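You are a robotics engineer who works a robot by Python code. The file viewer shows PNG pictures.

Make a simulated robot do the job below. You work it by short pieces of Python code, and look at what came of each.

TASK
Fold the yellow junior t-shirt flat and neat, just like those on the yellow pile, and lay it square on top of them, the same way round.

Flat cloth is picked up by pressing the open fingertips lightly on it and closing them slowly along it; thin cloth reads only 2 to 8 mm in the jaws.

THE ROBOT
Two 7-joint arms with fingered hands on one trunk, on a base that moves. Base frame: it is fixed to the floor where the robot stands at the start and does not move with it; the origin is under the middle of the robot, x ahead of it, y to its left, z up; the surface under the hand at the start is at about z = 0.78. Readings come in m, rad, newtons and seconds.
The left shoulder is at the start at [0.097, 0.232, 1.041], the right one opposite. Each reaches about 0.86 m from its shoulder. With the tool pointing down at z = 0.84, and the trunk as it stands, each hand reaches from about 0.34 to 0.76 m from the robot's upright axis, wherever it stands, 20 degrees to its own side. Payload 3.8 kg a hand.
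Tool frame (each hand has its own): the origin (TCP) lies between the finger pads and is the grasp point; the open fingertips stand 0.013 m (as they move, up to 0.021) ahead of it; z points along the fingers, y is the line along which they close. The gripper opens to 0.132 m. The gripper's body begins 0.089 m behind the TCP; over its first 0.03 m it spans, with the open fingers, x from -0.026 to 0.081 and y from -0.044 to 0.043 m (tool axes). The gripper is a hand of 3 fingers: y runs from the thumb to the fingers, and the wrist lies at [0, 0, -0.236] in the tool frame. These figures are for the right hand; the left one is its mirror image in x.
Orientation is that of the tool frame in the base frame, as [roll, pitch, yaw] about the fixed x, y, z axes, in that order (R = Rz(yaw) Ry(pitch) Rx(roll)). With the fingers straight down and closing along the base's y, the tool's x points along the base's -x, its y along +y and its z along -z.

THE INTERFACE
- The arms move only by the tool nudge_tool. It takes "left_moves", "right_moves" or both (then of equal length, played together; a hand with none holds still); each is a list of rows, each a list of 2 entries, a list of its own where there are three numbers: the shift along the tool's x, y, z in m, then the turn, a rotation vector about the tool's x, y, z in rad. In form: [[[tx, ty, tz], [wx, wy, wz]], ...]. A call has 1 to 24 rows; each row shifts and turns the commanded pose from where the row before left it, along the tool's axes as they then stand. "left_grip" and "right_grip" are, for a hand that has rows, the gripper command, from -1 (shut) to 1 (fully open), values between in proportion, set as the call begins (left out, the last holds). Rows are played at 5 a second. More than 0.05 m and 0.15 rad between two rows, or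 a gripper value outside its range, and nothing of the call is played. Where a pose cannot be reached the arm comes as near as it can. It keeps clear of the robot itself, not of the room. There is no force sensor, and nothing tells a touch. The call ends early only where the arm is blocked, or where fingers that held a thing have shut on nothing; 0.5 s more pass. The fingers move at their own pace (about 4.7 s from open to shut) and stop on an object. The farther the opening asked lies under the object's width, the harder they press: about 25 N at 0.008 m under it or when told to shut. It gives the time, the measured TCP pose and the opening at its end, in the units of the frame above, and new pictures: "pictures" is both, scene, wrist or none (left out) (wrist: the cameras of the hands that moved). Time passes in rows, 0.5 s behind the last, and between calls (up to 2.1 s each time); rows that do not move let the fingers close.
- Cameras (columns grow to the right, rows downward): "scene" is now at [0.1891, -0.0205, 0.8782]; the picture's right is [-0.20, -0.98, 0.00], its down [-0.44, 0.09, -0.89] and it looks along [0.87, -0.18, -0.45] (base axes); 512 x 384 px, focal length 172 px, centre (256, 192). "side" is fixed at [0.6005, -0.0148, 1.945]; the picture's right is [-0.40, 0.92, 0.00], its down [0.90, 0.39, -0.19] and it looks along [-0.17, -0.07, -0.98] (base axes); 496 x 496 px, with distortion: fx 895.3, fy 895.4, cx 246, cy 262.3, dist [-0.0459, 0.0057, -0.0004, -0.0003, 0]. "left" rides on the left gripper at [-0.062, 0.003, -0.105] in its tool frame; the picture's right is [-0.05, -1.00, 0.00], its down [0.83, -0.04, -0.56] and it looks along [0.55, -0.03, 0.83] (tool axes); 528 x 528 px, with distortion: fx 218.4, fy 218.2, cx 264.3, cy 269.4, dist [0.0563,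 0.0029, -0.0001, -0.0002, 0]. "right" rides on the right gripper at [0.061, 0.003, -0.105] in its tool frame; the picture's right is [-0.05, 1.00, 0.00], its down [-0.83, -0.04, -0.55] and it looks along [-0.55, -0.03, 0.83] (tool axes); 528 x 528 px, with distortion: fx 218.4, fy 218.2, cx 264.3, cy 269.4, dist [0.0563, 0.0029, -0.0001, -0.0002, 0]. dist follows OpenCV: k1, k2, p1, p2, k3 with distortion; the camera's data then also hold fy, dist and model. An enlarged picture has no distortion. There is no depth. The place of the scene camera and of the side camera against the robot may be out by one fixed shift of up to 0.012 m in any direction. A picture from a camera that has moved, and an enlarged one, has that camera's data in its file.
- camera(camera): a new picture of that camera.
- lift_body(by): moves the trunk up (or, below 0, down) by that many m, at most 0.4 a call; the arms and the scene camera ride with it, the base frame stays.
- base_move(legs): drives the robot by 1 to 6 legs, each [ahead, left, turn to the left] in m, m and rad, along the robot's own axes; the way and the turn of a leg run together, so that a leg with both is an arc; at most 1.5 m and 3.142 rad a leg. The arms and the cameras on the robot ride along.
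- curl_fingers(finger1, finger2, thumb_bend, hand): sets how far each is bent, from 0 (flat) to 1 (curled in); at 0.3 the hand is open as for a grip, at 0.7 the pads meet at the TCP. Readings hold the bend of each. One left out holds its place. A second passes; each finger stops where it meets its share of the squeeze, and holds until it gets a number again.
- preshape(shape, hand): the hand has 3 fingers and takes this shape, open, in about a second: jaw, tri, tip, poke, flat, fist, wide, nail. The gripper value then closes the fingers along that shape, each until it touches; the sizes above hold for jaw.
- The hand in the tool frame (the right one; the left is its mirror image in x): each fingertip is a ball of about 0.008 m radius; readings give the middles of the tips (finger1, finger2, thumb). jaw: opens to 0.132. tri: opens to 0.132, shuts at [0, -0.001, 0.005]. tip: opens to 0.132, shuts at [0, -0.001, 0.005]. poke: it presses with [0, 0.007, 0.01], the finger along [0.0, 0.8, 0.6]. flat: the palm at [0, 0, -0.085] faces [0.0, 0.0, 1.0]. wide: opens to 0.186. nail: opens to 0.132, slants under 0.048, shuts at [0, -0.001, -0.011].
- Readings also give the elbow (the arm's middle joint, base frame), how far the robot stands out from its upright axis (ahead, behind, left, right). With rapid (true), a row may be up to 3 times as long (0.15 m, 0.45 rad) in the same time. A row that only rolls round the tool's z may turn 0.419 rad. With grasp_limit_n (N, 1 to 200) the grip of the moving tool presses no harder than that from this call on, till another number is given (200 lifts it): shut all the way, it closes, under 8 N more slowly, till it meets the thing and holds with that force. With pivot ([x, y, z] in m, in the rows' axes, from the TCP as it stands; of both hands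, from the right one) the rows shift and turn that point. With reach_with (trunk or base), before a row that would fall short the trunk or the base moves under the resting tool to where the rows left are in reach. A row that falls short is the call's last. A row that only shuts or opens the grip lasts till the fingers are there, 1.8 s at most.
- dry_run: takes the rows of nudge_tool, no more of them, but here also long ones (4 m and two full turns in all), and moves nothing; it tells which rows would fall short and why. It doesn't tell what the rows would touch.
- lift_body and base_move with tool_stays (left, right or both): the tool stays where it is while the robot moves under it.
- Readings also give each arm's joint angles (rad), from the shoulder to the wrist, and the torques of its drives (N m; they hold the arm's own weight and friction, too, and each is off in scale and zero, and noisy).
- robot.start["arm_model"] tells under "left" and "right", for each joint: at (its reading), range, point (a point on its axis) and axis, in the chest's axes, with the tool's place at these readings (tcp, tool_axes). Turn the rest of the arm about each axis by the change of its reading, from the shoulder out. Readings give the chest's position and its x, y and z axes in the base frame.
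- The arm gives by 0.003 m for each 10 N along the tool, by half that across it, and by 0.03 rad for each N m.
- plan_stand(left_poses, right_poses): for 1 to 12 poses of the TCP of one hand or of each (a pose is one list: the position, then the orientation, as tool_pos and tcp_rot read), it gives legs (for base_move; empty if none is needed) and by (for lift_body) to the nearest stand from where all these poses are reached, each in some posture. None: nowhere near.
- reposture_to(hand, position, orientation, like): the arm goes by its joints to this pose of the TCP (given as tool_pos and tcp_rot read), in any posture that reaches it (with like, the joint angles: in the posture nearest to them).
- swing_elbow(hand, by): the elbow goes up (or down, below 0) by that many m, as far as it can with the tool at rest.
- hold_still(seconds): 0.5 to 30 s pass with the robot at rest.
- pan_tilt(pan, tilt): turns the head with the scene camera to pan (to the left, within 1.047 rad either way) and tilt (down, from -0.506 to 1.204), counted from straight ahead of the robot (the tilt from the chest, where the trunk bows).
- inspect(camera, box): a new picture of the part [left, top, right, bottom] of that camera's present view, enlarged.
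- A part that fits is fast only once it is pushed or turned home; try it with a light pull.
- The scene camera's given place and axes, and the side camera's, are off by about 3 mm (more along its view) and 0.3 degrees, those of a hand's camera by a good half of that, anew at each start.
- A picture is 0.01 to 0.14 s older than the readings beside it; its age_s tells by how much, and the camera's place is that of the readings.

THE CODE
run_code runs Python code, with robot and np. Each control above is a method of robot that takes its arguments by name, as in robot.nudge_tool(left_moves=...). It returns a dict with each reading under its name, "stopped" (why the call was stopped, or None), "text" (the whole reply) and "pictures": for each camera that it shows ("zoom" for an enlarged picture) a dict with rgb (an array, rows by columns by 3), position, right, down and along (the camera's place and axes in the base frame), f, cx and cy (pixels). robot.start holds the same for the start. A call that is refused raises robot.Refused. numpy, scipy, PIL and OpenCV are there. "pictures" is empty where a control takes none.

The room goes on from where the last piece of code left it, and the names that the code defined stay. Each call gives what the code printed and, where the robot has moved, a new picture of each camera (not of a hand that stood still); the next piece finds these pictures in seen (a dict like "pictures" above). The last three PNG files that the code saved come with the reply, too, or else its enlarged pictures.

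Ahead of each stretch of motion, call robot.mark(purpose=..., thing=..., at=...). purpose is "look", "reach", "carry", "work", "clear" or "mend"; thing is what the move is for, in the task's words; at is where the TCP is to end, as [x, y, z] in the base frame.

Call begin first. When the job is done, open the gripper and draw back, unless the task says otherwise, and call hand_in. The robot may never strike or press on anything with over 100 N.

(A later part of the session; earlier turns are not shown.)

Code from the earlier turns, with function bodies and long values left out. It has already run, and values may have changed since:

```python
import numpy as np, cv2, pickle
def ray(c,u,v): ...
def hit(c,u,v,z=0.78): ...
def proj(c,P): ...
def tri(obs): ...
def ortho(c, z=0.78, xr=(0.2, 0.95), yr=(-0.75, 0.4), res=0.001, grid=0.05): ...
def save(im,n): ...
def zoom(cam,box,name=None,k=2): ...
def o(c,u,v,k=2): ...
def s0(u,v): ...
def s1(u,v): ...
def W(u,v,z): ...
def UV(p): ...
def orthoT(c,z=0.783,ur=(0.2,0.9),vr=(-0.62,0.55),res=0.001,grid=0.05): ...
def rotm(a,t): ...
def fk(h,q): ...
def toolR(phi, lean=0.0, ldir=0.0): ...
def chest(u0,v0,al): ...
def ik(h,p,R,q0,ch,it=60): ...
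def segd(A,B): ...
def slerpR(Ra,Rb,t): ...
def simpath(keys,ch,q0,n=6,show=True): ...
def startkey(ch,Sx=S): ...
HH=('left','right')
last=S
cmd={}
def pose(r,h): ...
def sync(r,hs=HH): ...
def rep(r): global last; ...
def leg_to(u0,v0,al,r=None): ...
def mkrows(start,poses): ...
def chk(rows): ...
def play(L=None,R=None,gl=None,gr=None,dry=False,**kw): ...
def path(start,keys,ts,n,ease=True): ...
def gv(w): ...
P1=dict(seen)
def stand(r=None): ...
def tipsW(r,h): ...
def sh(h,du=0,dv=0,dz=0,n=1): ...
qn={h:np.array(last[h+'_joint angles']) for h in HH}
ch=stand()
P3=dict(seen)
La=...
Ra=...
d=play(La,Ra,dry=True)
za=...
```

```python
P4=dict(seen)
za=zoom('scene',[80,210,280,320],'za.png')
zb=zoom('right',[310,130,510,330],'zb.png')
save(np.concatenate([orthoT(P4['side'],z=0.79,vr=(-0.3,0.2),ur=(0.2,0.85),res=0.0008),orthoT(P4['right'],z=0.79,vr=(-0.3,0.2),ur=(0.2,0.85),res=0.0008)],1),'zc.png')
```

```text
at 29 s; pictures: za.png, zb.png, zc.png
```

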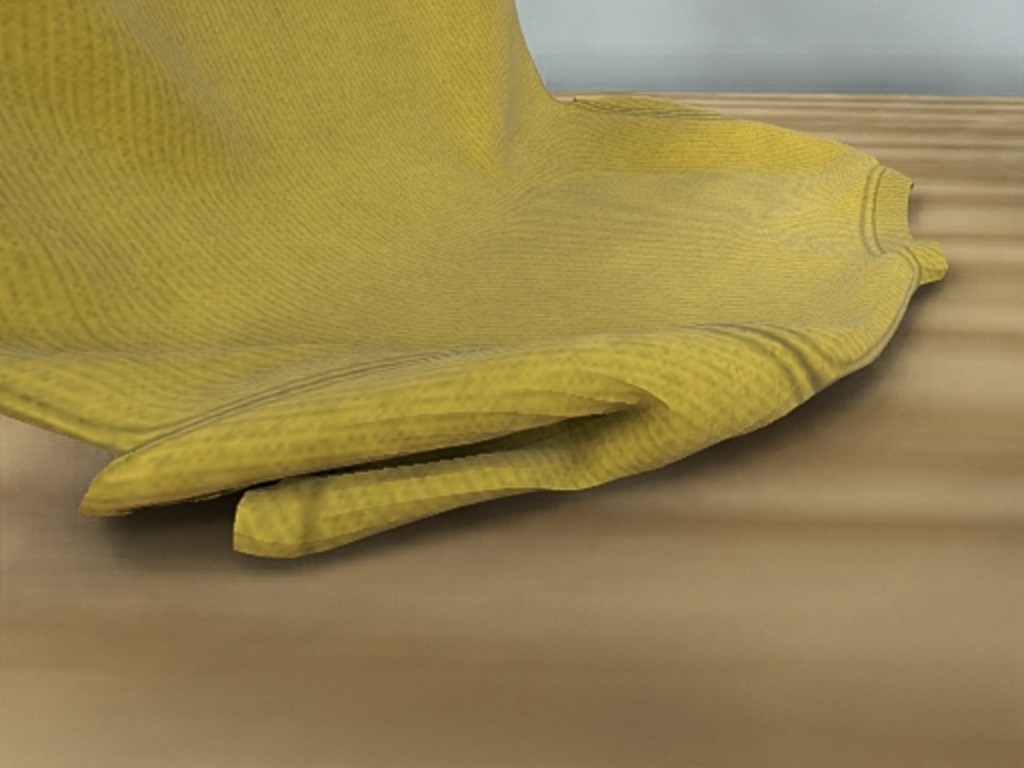

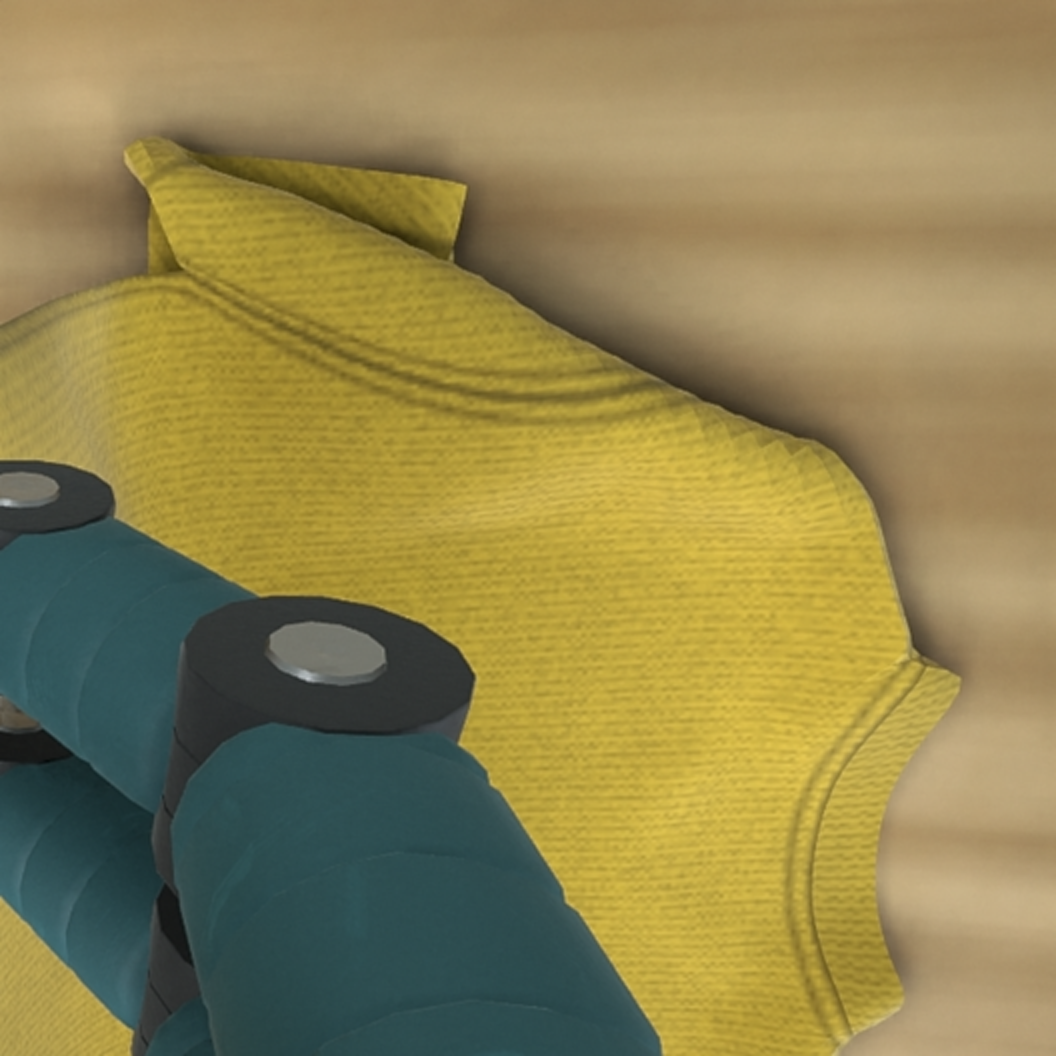

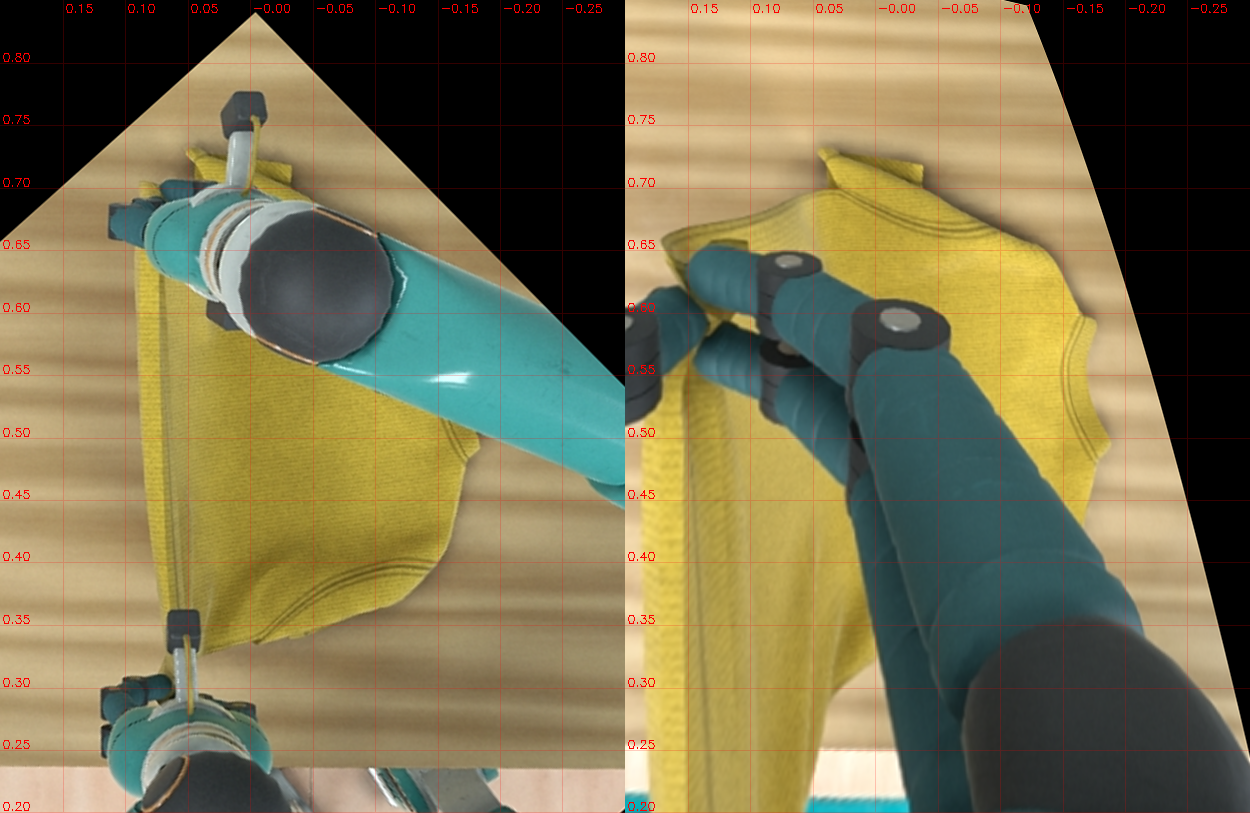

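```python
qn={h:np.array(last[h+'_joint angles']) for h in HH}
for v0,al in ((0.04,35),(0.07,33),(0.07,38)):
    q=dict(qn); print('---',v0,al)
    for t in np.linspace(0.2,1,5):
        ch=chest(-0.007,-0.22+(v0+0.22)*t,35+(al-35)*t)
        out,q=simpath([[cmd['left'],cmd['right']]],ch,q,show=(t==1))
    keys=[[cmd['left'],cmd['right']],[(W(0.333,0.22,0.92),toolR(90)),(W(0.649,0.235,0.92),toolR(270,10,40))],[(W(0.326,0.315,0.805),toolR(86)),(W(0.641,0.335,0.805),toolR(266,0,40))]]
    simpath(keys,ch,q)
```

```text
--- 0.04 35
0 err 0.000 d 0.22 L [ 2.69  0.33 -1.22  1.45 -1.03  1.69 -0.4 ] R [ 2.36  1.57 -1.36  1.61 -1.38  1.63 -0.37] elb [0.2  0.35 1.22] [ 0.48 -0.22  1.15]
0 err 0.000 d 0.22 L [ 2.68  0.33 -1.21  1.45 -1.04  1.7  -0.4 ] R [ 2.36  1.57 -1.35  1.61 -1.38  1.63 -0.37] elb [0.21 0.35 1.21] [ 0.48 -0.22  1.15]
1 err 0.000 d 0.24 L [ 2.43  0.68 -1.37  1.87 -1.2   1.52 -0.47] R [ 2.26  1.12 -1.49  1.33 -1.4   1.49 -0.25] elb [0.17 0.47 1.16] [ 0.52 -0.07  1.13]
2 err 0.000 d 0.25 L [ 2.2   0.87 -1.53  1.98 -1.44  1.37 -0.68] R [ 2.14  0.56 -1.57  0.57 -1.32  1.51 -0.44] elb [0.13 0.54 1.1 ] [0.47 0.09 1.05]
--- 0.07 33
0 err 0.000 d 0.21 L [ 2.7   0.28 -1.21  1.41 -1.04  1.7  -0.35] R [ 2.35  1.59 -1.35  1.62 -1.37  1.63 -0.42] elb [0.22 0.35 1.21] [ 0.47 -0.21  1.15]
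0 err 0.000 d 0.21 L [ 2.69  0.28 -1.19  1.41 -1.05  1.71 -0.34] R [ 2.35  1.59 -1.34  1.62 -1.37  1.63 -0.41] elb [0.22 0.35 1.21] [ 0.47 -0.21  1.15]
1 err 0.000 d 0.22 L [ 2.44  0.64 -1.35  1.87 -1.2   1.52 -0.38] R [ 2.26  1.15 -1.48  1.38 -1.4   1.49 -0.27] elb [0.2  0.49 1.16] [ 0.51 -0.07  1.13]
2 err 0.000 d 0.26 L [ 2.21  0.84 -1.52  2.02 -1.44  1.37 -0.58] R [ 2.14  0.64 -1.57  0.74 -1.32  1.48 -0.38] elb [0.16 0.56 1.1 ] [0.49 0.08 1.06]
--- 0.07 38
0 err 0.000 d 0.19 L [ 2.72  0.19 -1.18  1.33 -1.05  1.71 -0.42] R [ 2.33  1.74 -1.32  1.69 -1.37  1.65 -0.41] elb [0.2  0.34 1.21] [ 0.48 -0.21  1.14]
0 err 0.000 d 0.19 L [ 2.71  0.19 -1.17  1.33 -1.06  1.72 -0.41] R [ 2.31  1.74 -1.29  1.69 -1.37  1.66 -0.4 ] elb [0.2  0.34 1.21] [ 0.48 -0.21  1.14]
1 err 0.000 d 0.20 L [ 2.45  0.54 -1.35  1.79 -1.2   1.53 -0.45] R [ 2.22  1.3  -1.46  1.49 -1.41  1.5  -0.23] elb [0.18 0.48 1.16] [ 0.52 -0.07  1.12]
2 err 0.000 d 0.28 L [ 2.23  0.73 -1.52  1.93 -1.43  1.37 -0.64] R [ 2.12  0.84 -1.57  0.95 -1.34  1.46 -0.28] elb [0.14 0.55 1.1 ] [0.51 0.07 1.07]
at 29 s; pictures: none, as the robot has not moved
```

```python
robot.mark(purpose='work',thing='turn the yellow t-shirt over',at=[float(x) for x in W(0.33,0.33,0.81)])
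lg=leg_to(-0.007,0.07,35); print(lg)
r=robot.base_move(legs=[lg],tool_stays='both'); rep(r)
```

```text
[0.16728237255104253, 0.23748796694609117, -0.0025300149169469877]
t 35.6 stopped None base [-0.0017  0.0688] al 34.9 chest z 1.0277
  left uvz [0.3511 0.0822 1.0298] off [ 0.0081 -0.0028 -0.0002] 0.3deg w 0.0 tips [-0.0125  0.0062  0.0055  0.0119  0.0071  0.0063 -0.0006 -0.0051  0.0038] q [ 2.74  0.27 -1.24  1.39 -1.    1.66 -0.4 ]
  right uvz [0.6659 0.0819 1.0298] off [ 0.0069 -0.0031 -0.0002] 0.4deg w 0.0 tips [ 0.0116  0.0057  0.0054 -0.0117  0.0053  0.0049  0.     -0.0075  0.0043] q [ 2.32  1.65 -1.3   1.66 -1.37  1.65 -0.39]
at 36 s; pictures: scene, right, left, side
```

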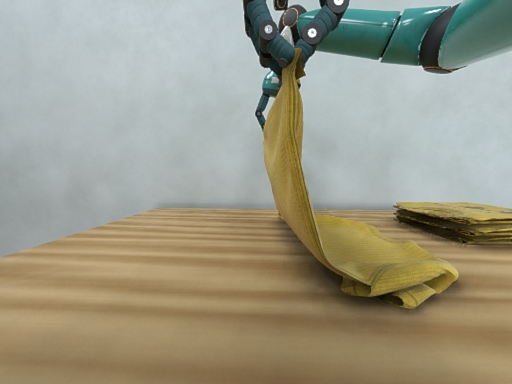

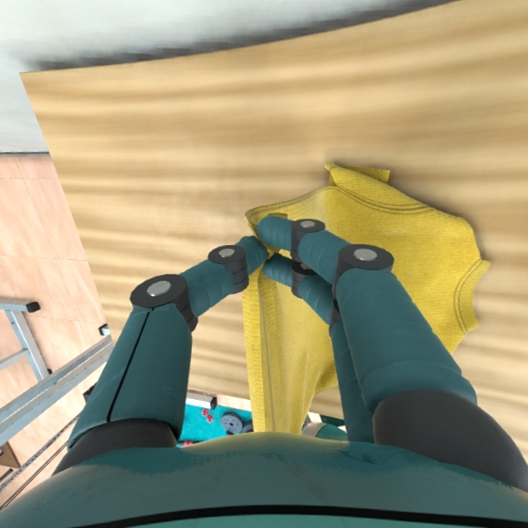

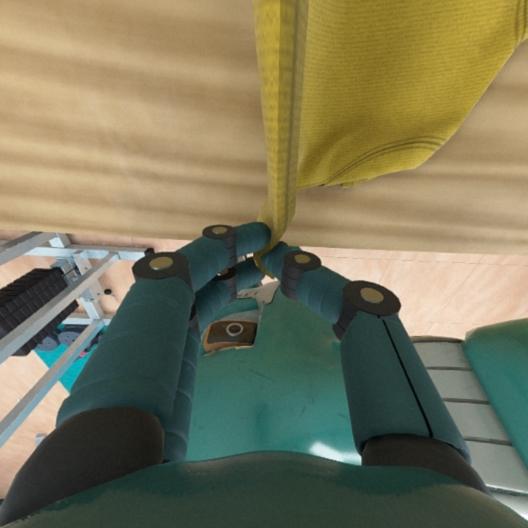

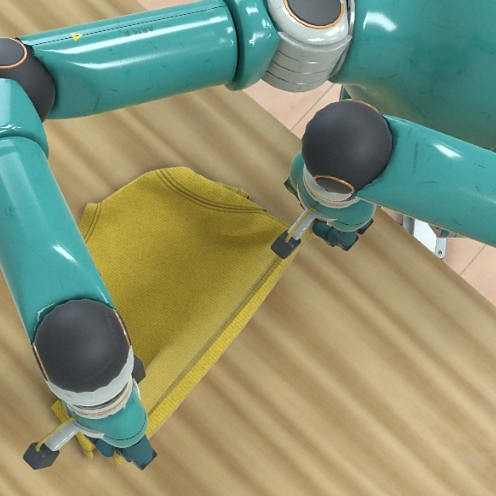

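```python
sync(last); P5=dict(seen)
za=zoom('scene',[320,225,470,325],'za.png')
zb=zoom('left',[280,80,480,230],'zb.png')
zc=zoom('side',[130,140,300,260],'zc.png')
```

```text
at 36 s; pictures: za.png, zb.png, zc.png
```

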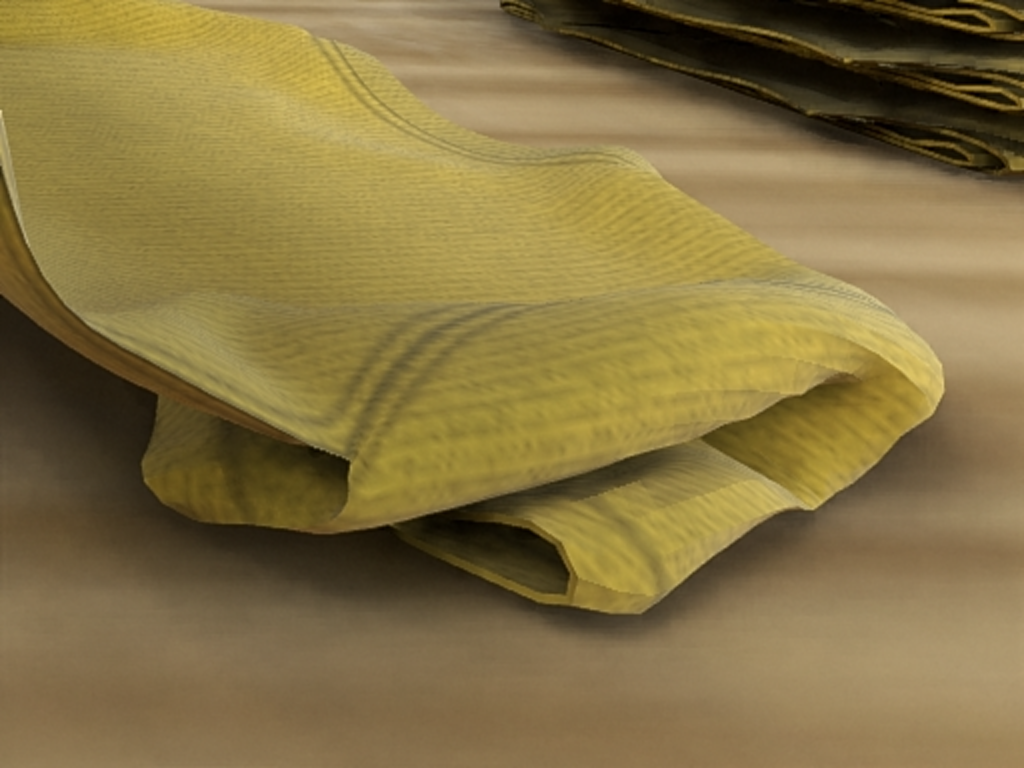

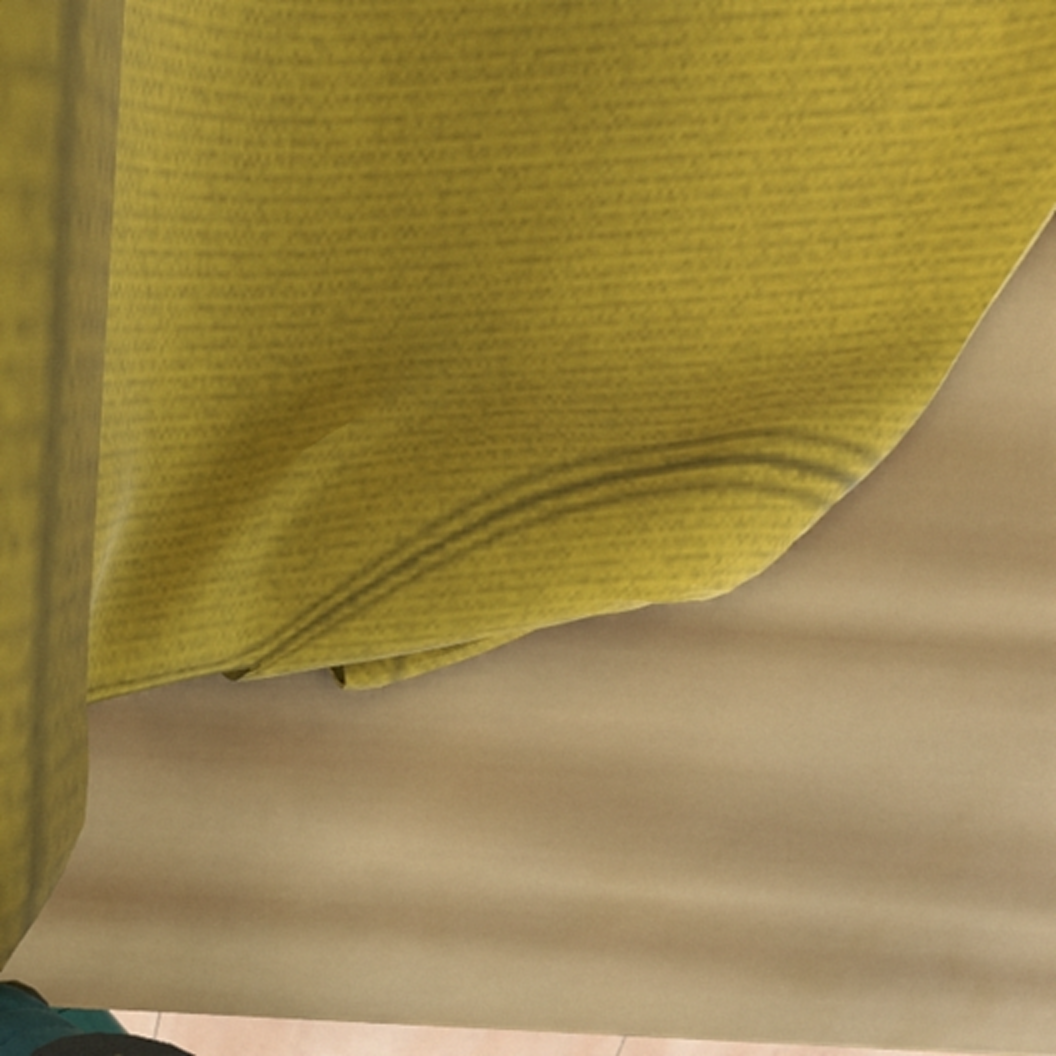

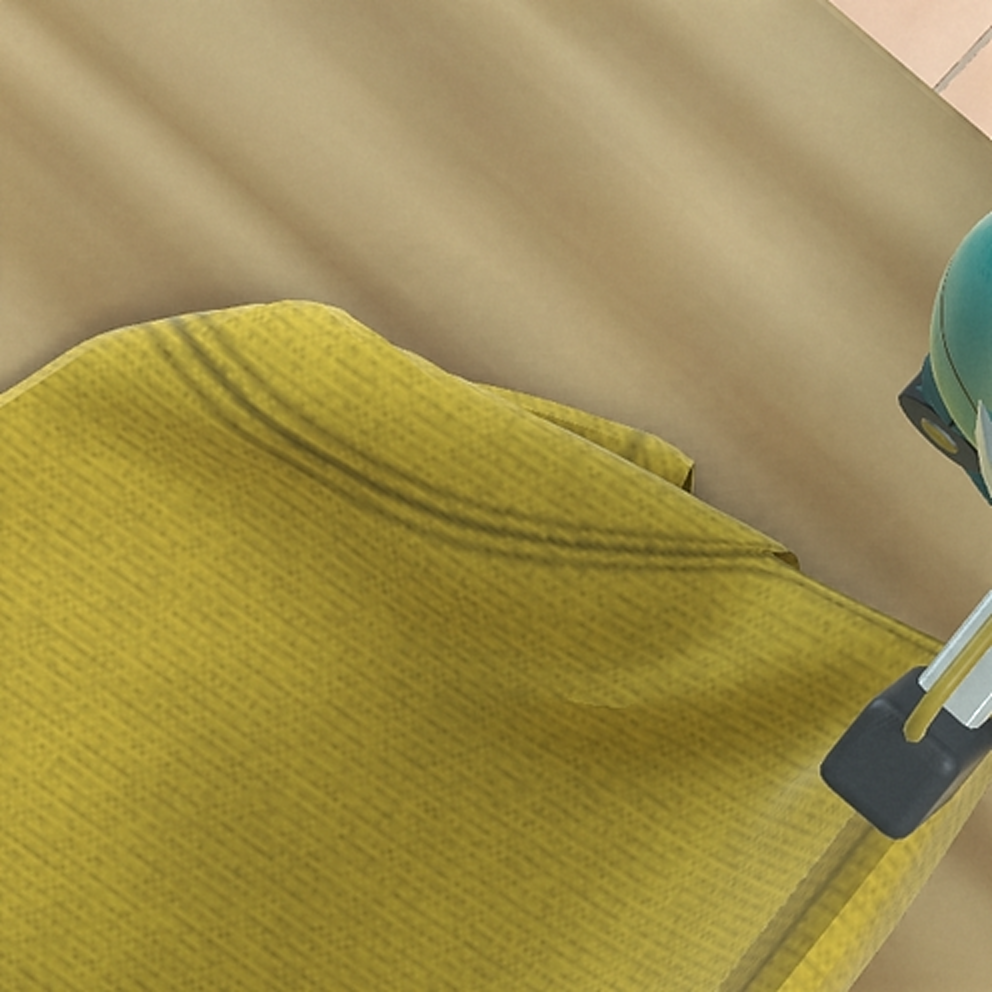

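```python
La=path(cmd['left'],[(W(0.343,0.225,0.915),toolR(87)),(W(0.335,0.325,0.808),toolR(85))],[0.53,1],22)
Ra=path(cmd['right'],[(W(0.658,0.243,0.915),toolR(267,9,40)),(W(0.650,0.350,0.806),toolR(265))],[0.53,1],22)
d=play(La,Ra,dry=True)
if 'every row' in d['text']:
    r=play(La,Ra)
    save(orthoT(robot.camera(camera='side')['pictures']['side'],vr=(-0.3,0.5)),'za.png')
```

```text
[(np.float64(0.01927854394786323), np.float64(0.005427701115185291)), (np.float64(0.020573183976166642), np.float64(0.01971298772449573))]
every row is in reach
left fingertips at the last pose, as now bent (base frame): [[0.433, 0.204, 0.803], [0.412, 0.215, 0.802], [0.418, 0.199, 0.804]]
right fingertips at the last pose, as now bent (base frame): [[0.736, 0.119, 0.8], [0.714, 0.128, 0.801], [0.73, 0.134, 0.802]]
t 41.1 stopped None base [-0.0018  0.0687] al 34.9 chest z 1.0281
  left uvz [0.3348 0.325  0.8086] off [-0.0002 -0.      0.0006] 0.3deg w 0.0 tips [-0.0125  0.0062  0.0055  0.0119  0.0071  0.0063 -0.0006 -0.0051  0.0038] q [ 2.2   0.84 -1.5   2.   -1.44  1.39 -0.65]
  right uvz [0.6496 0.3491 0.8064] off [-0.0004 -0.0009  0.0004] 0.4deg w 0.0 tips [ 0.0116  0.0057  0.0054 -0.0117  0.0053  0.0049  0.     -0.0075  0.0043] q [ 2.1   0.64 -1.46  0.71 -1.43  1.52 -0.36]
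at 41 s; pictures: scene, right, left, side, za.png
```

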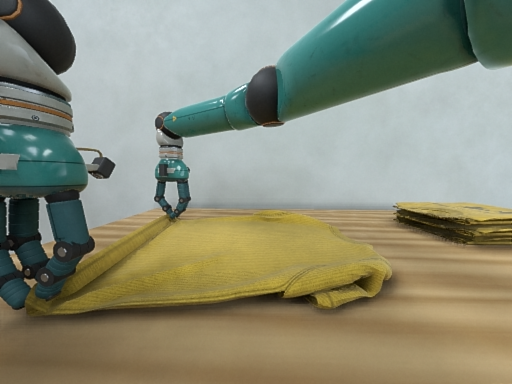

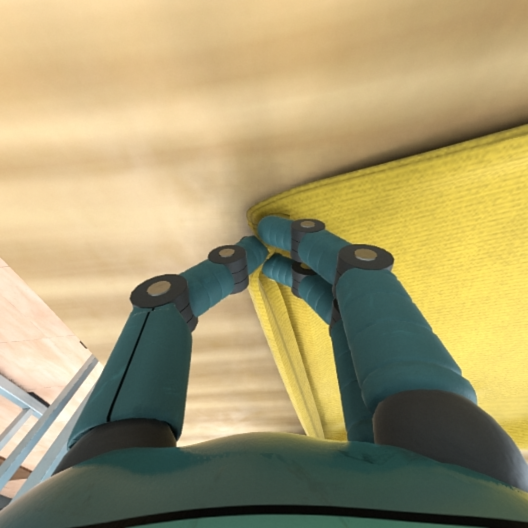

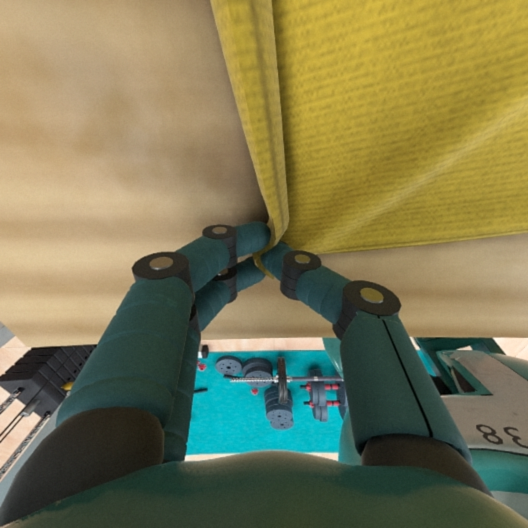

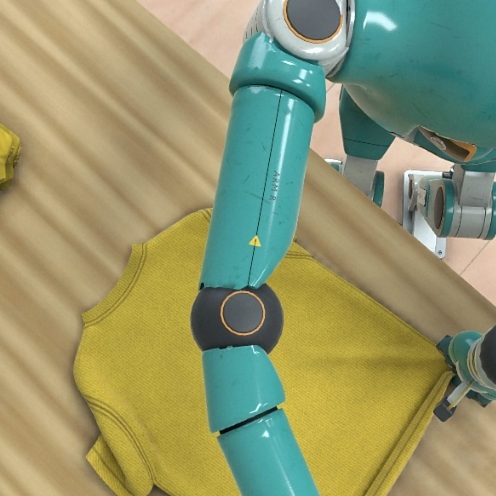

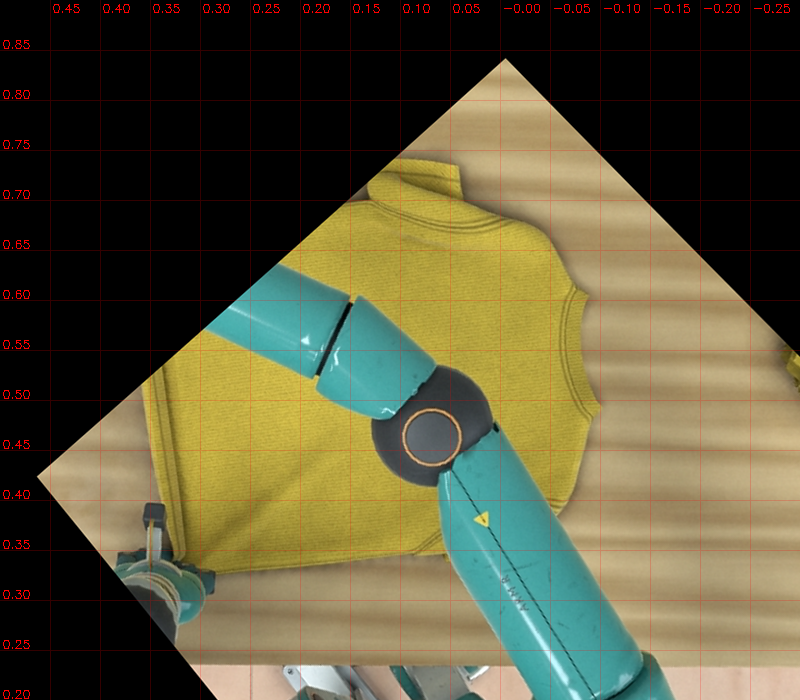

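```python
robot.mark(purpose='clear',thing='hem of the yellow t-shirt',at=[float(x) for x in W(0.33,0.36,0.89)])
def still(h,n): return [cmd[h]]*n
La=still('left',3)+path(cmd['left'],[(W(0.332,0.347,0.818),toolR(85)),(W(0.33,0.362,0.89),toolR(85))],[0.5,1],9)
Ra=still('right',3)+path(cmd['right'],[(W(0.647,0.372,0.816),toolR(265)),(W(0.635,0.38,0.89),toolR(265,5,40))],[0.5,1],9)
d=play(La,Ra,dry=True)
if 'every row' in d['text']:
    r=play(La,Ra,gl=gv(0.038),gr=gv(0.038))
    za=zoom('scene',[0,170,300,340],'za.png')
```

```text
[(np.float64(0.0200442005997541), np.float64(0.0)), (np.float64(0.020610413805157882), np.float64(0.023936058171179754))]
every row is in reach
left fingertips at the last pose, as now bent (base frame): [[0.44, 0.241, 0.885], [0.418, 0.251, 0.884], [0.425, 0.236, 0.886]]
right fingertips at the last pose, as now bent (base frame): [[0.732, 0.152, 0.884], [0.709, 0.162, 0.884], [0.725, 0.168, 0.886]]
t 44.7 stopped None base [-0.0018  0.0687] al 34.9 chest z 1.0288
  left uvz [0.3294 0.3618 0.8903] off [-0.0006 -0.0002  0.0003] 0.3deg w 0.0386 tips [-0.012   0.0279  0.0063  0.0112  0.0268  0.0051 -0.0002 -0.0277  0.0044] q [ 2.31  0.98 -1.43  1.96 -1.27  1.5  -0.79]
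  right uvz [0.6346 0.3801 0.8912] off [-0.0004  0.0001  0.0012] 0.2deg w 0.0392 tips [ 0.0117  0.0271  0.0052 -0.0117  0.0272  0.0051  0.0002 -0.0276  0.0045] q [ 2.24  0.63 -1.44  0.72 -1.43  1.58 -0.3 ]
at 45 s; pictures: scene, right, left, side, za.png
```

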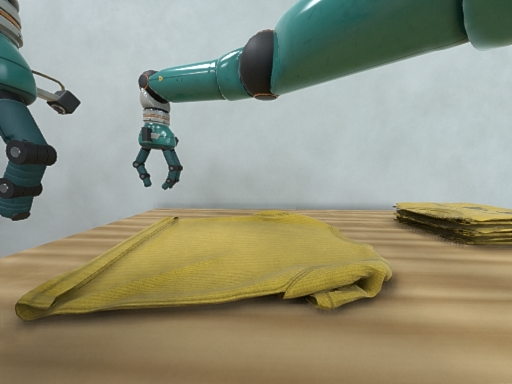

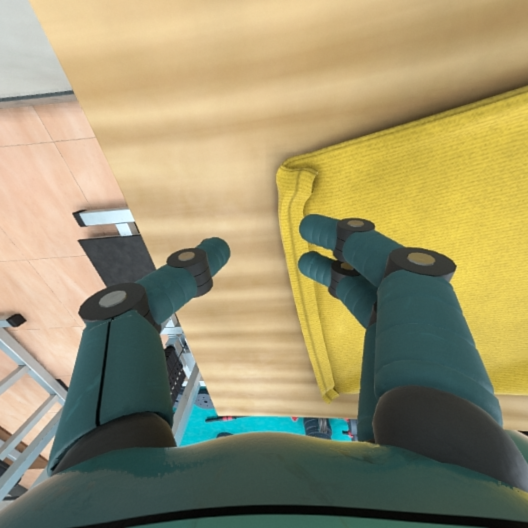

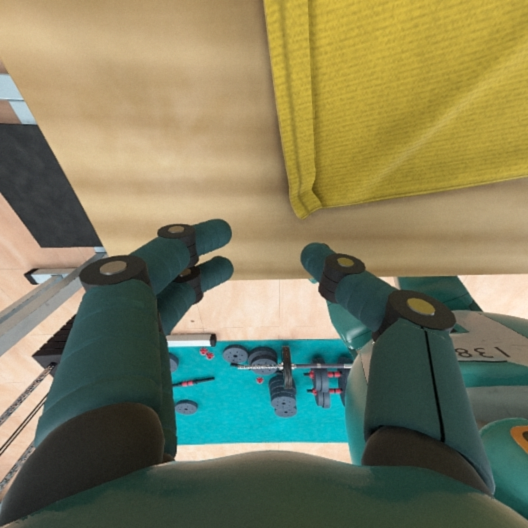

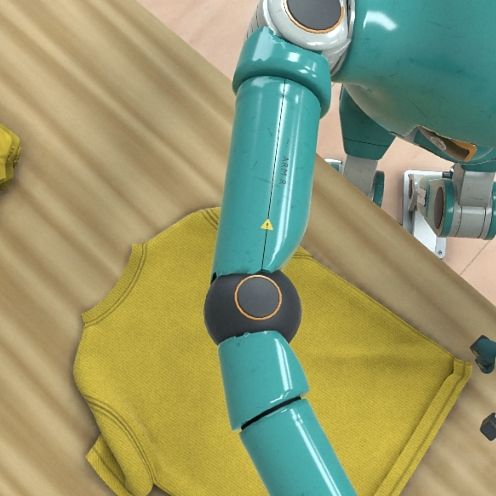

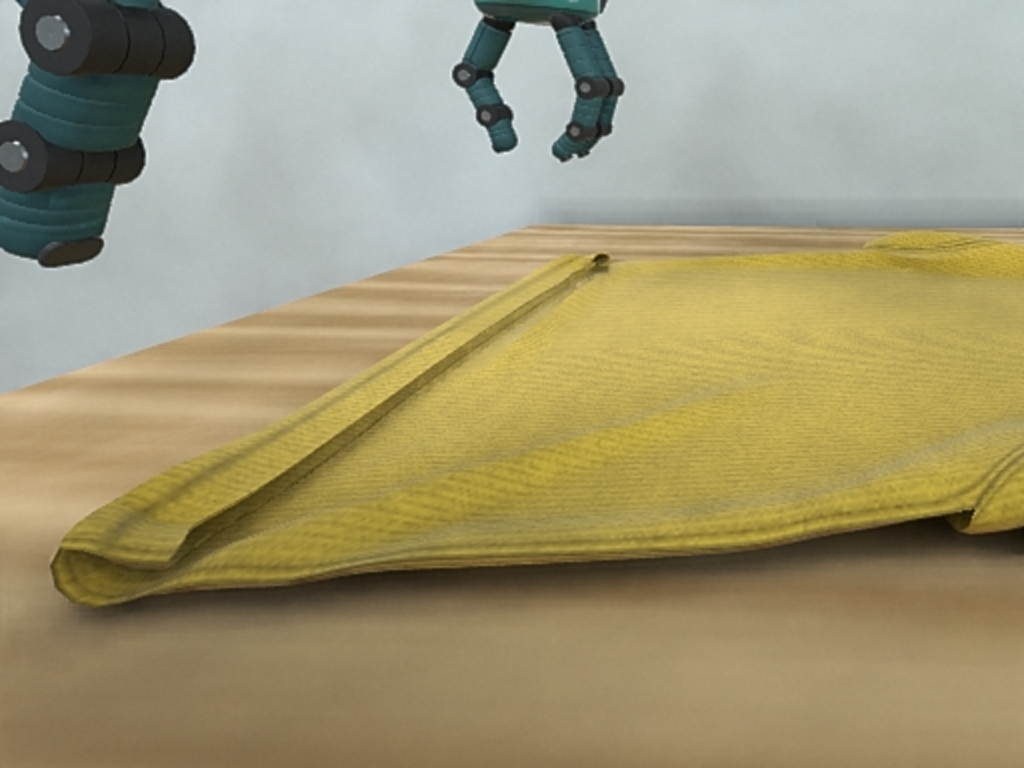

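```python
P6=dict(seen)
za=zoom('scene',[5,260,105,335],'za.png')
save(np.concatenate([orthoT(P6['left'],z=0.787,vr=(0.2,0.45),ur=(0.28,0.72),res=0.0005),orthoT(P6['right'],z=0.787,vr=(0.2,0.45),ur=(0.28,0.72),res=0.0005),orthoT(P6['side'],z=0.787,vr=(0.2,0.45),ur=(0.28,0.72),res=0.0005)],1),'zb.png')
zc=zoom('right',[250,130,370,250],'zc.png')
```

```text
at 45 s; pictures: za.png, zb.png, zc.png
```

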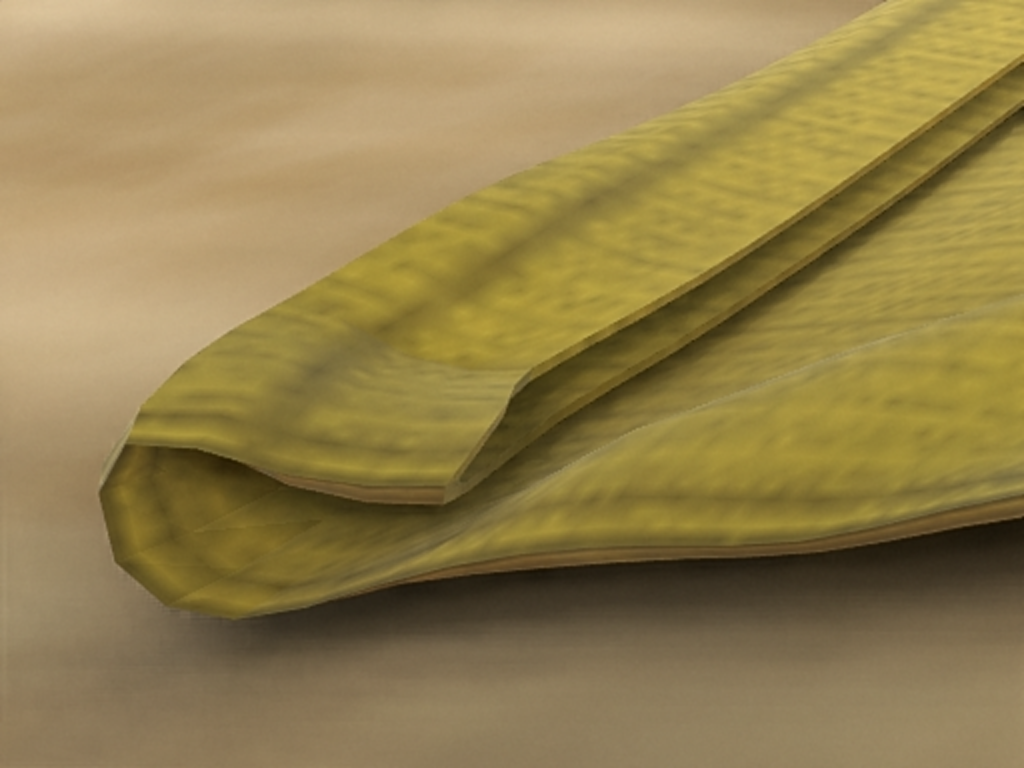

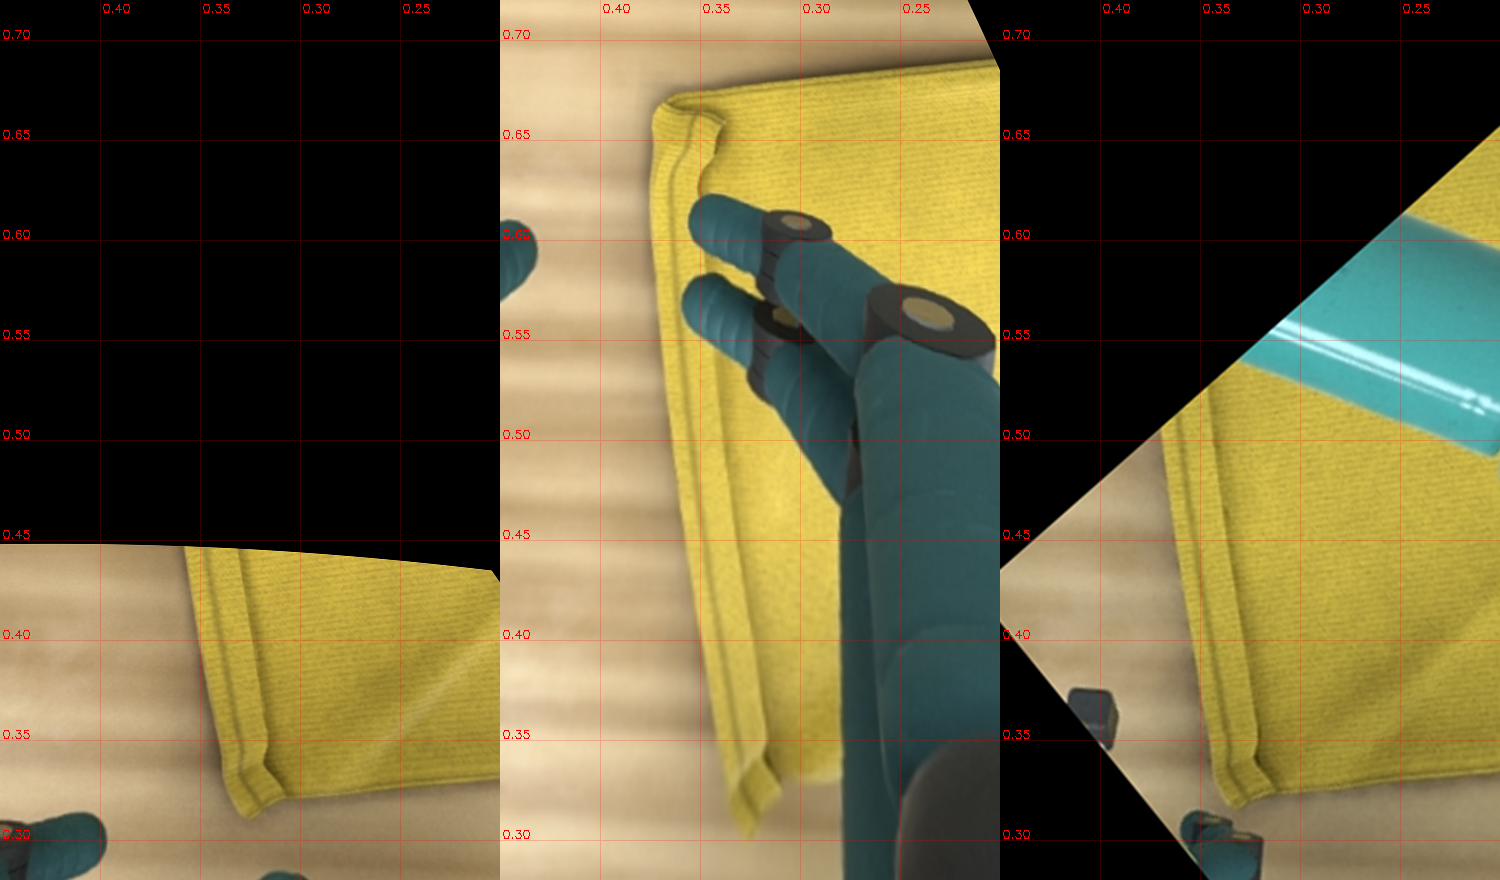

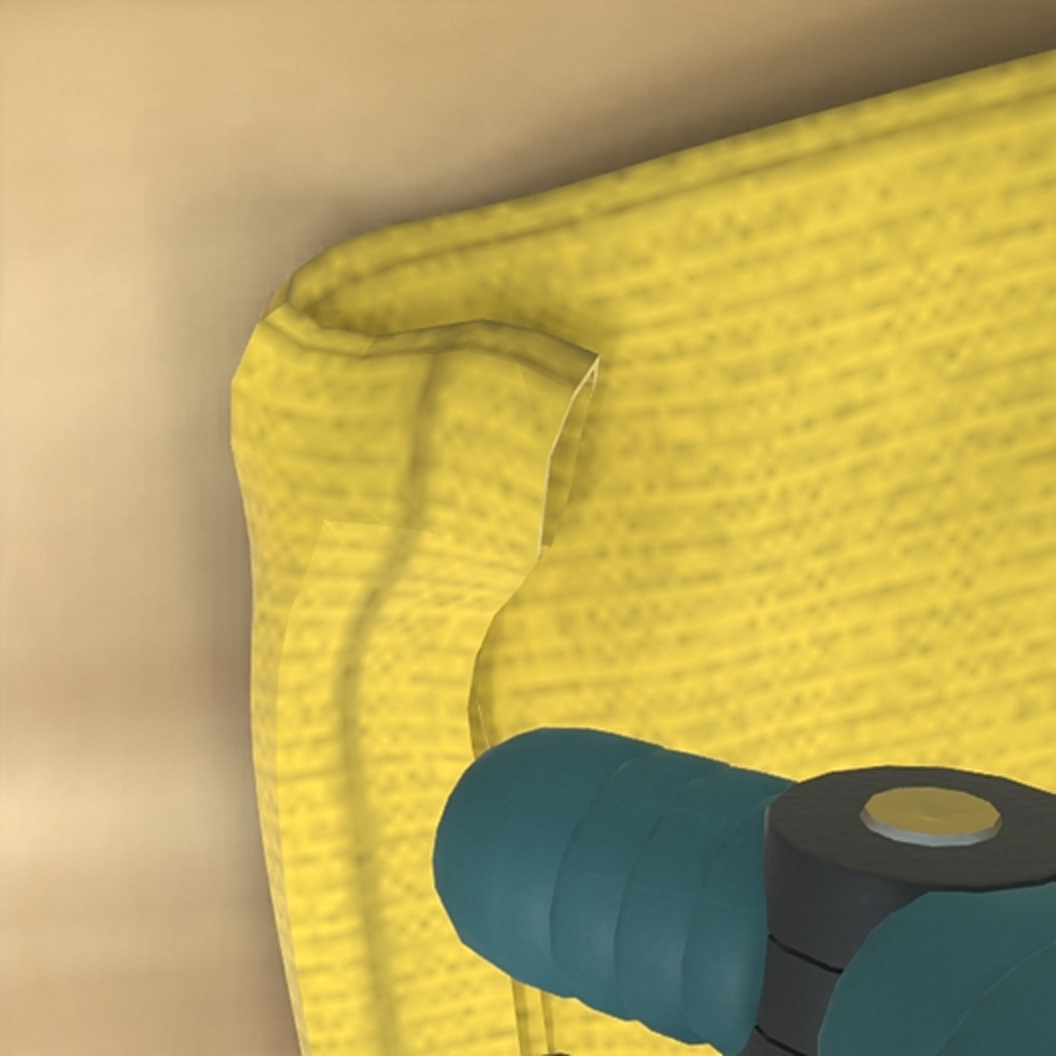

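```python
ims=[orthoT(c,z=0.03,ur=(-0.8,1.2),vr=(0.3,1.6),res=0.003,grid=0.2) for c in (P4['left'],P6['left'],P3['right'],P6['right'])]
save(np.concatenate(ims,1),'za.png')
zb=zoom('left',[0,200,230,430],'zb.png')
zc=zoom('right',[0,190,290,480],'zc.png')
```

```text
at 45 s; pictures: za.png, zb.png, zc.png
```

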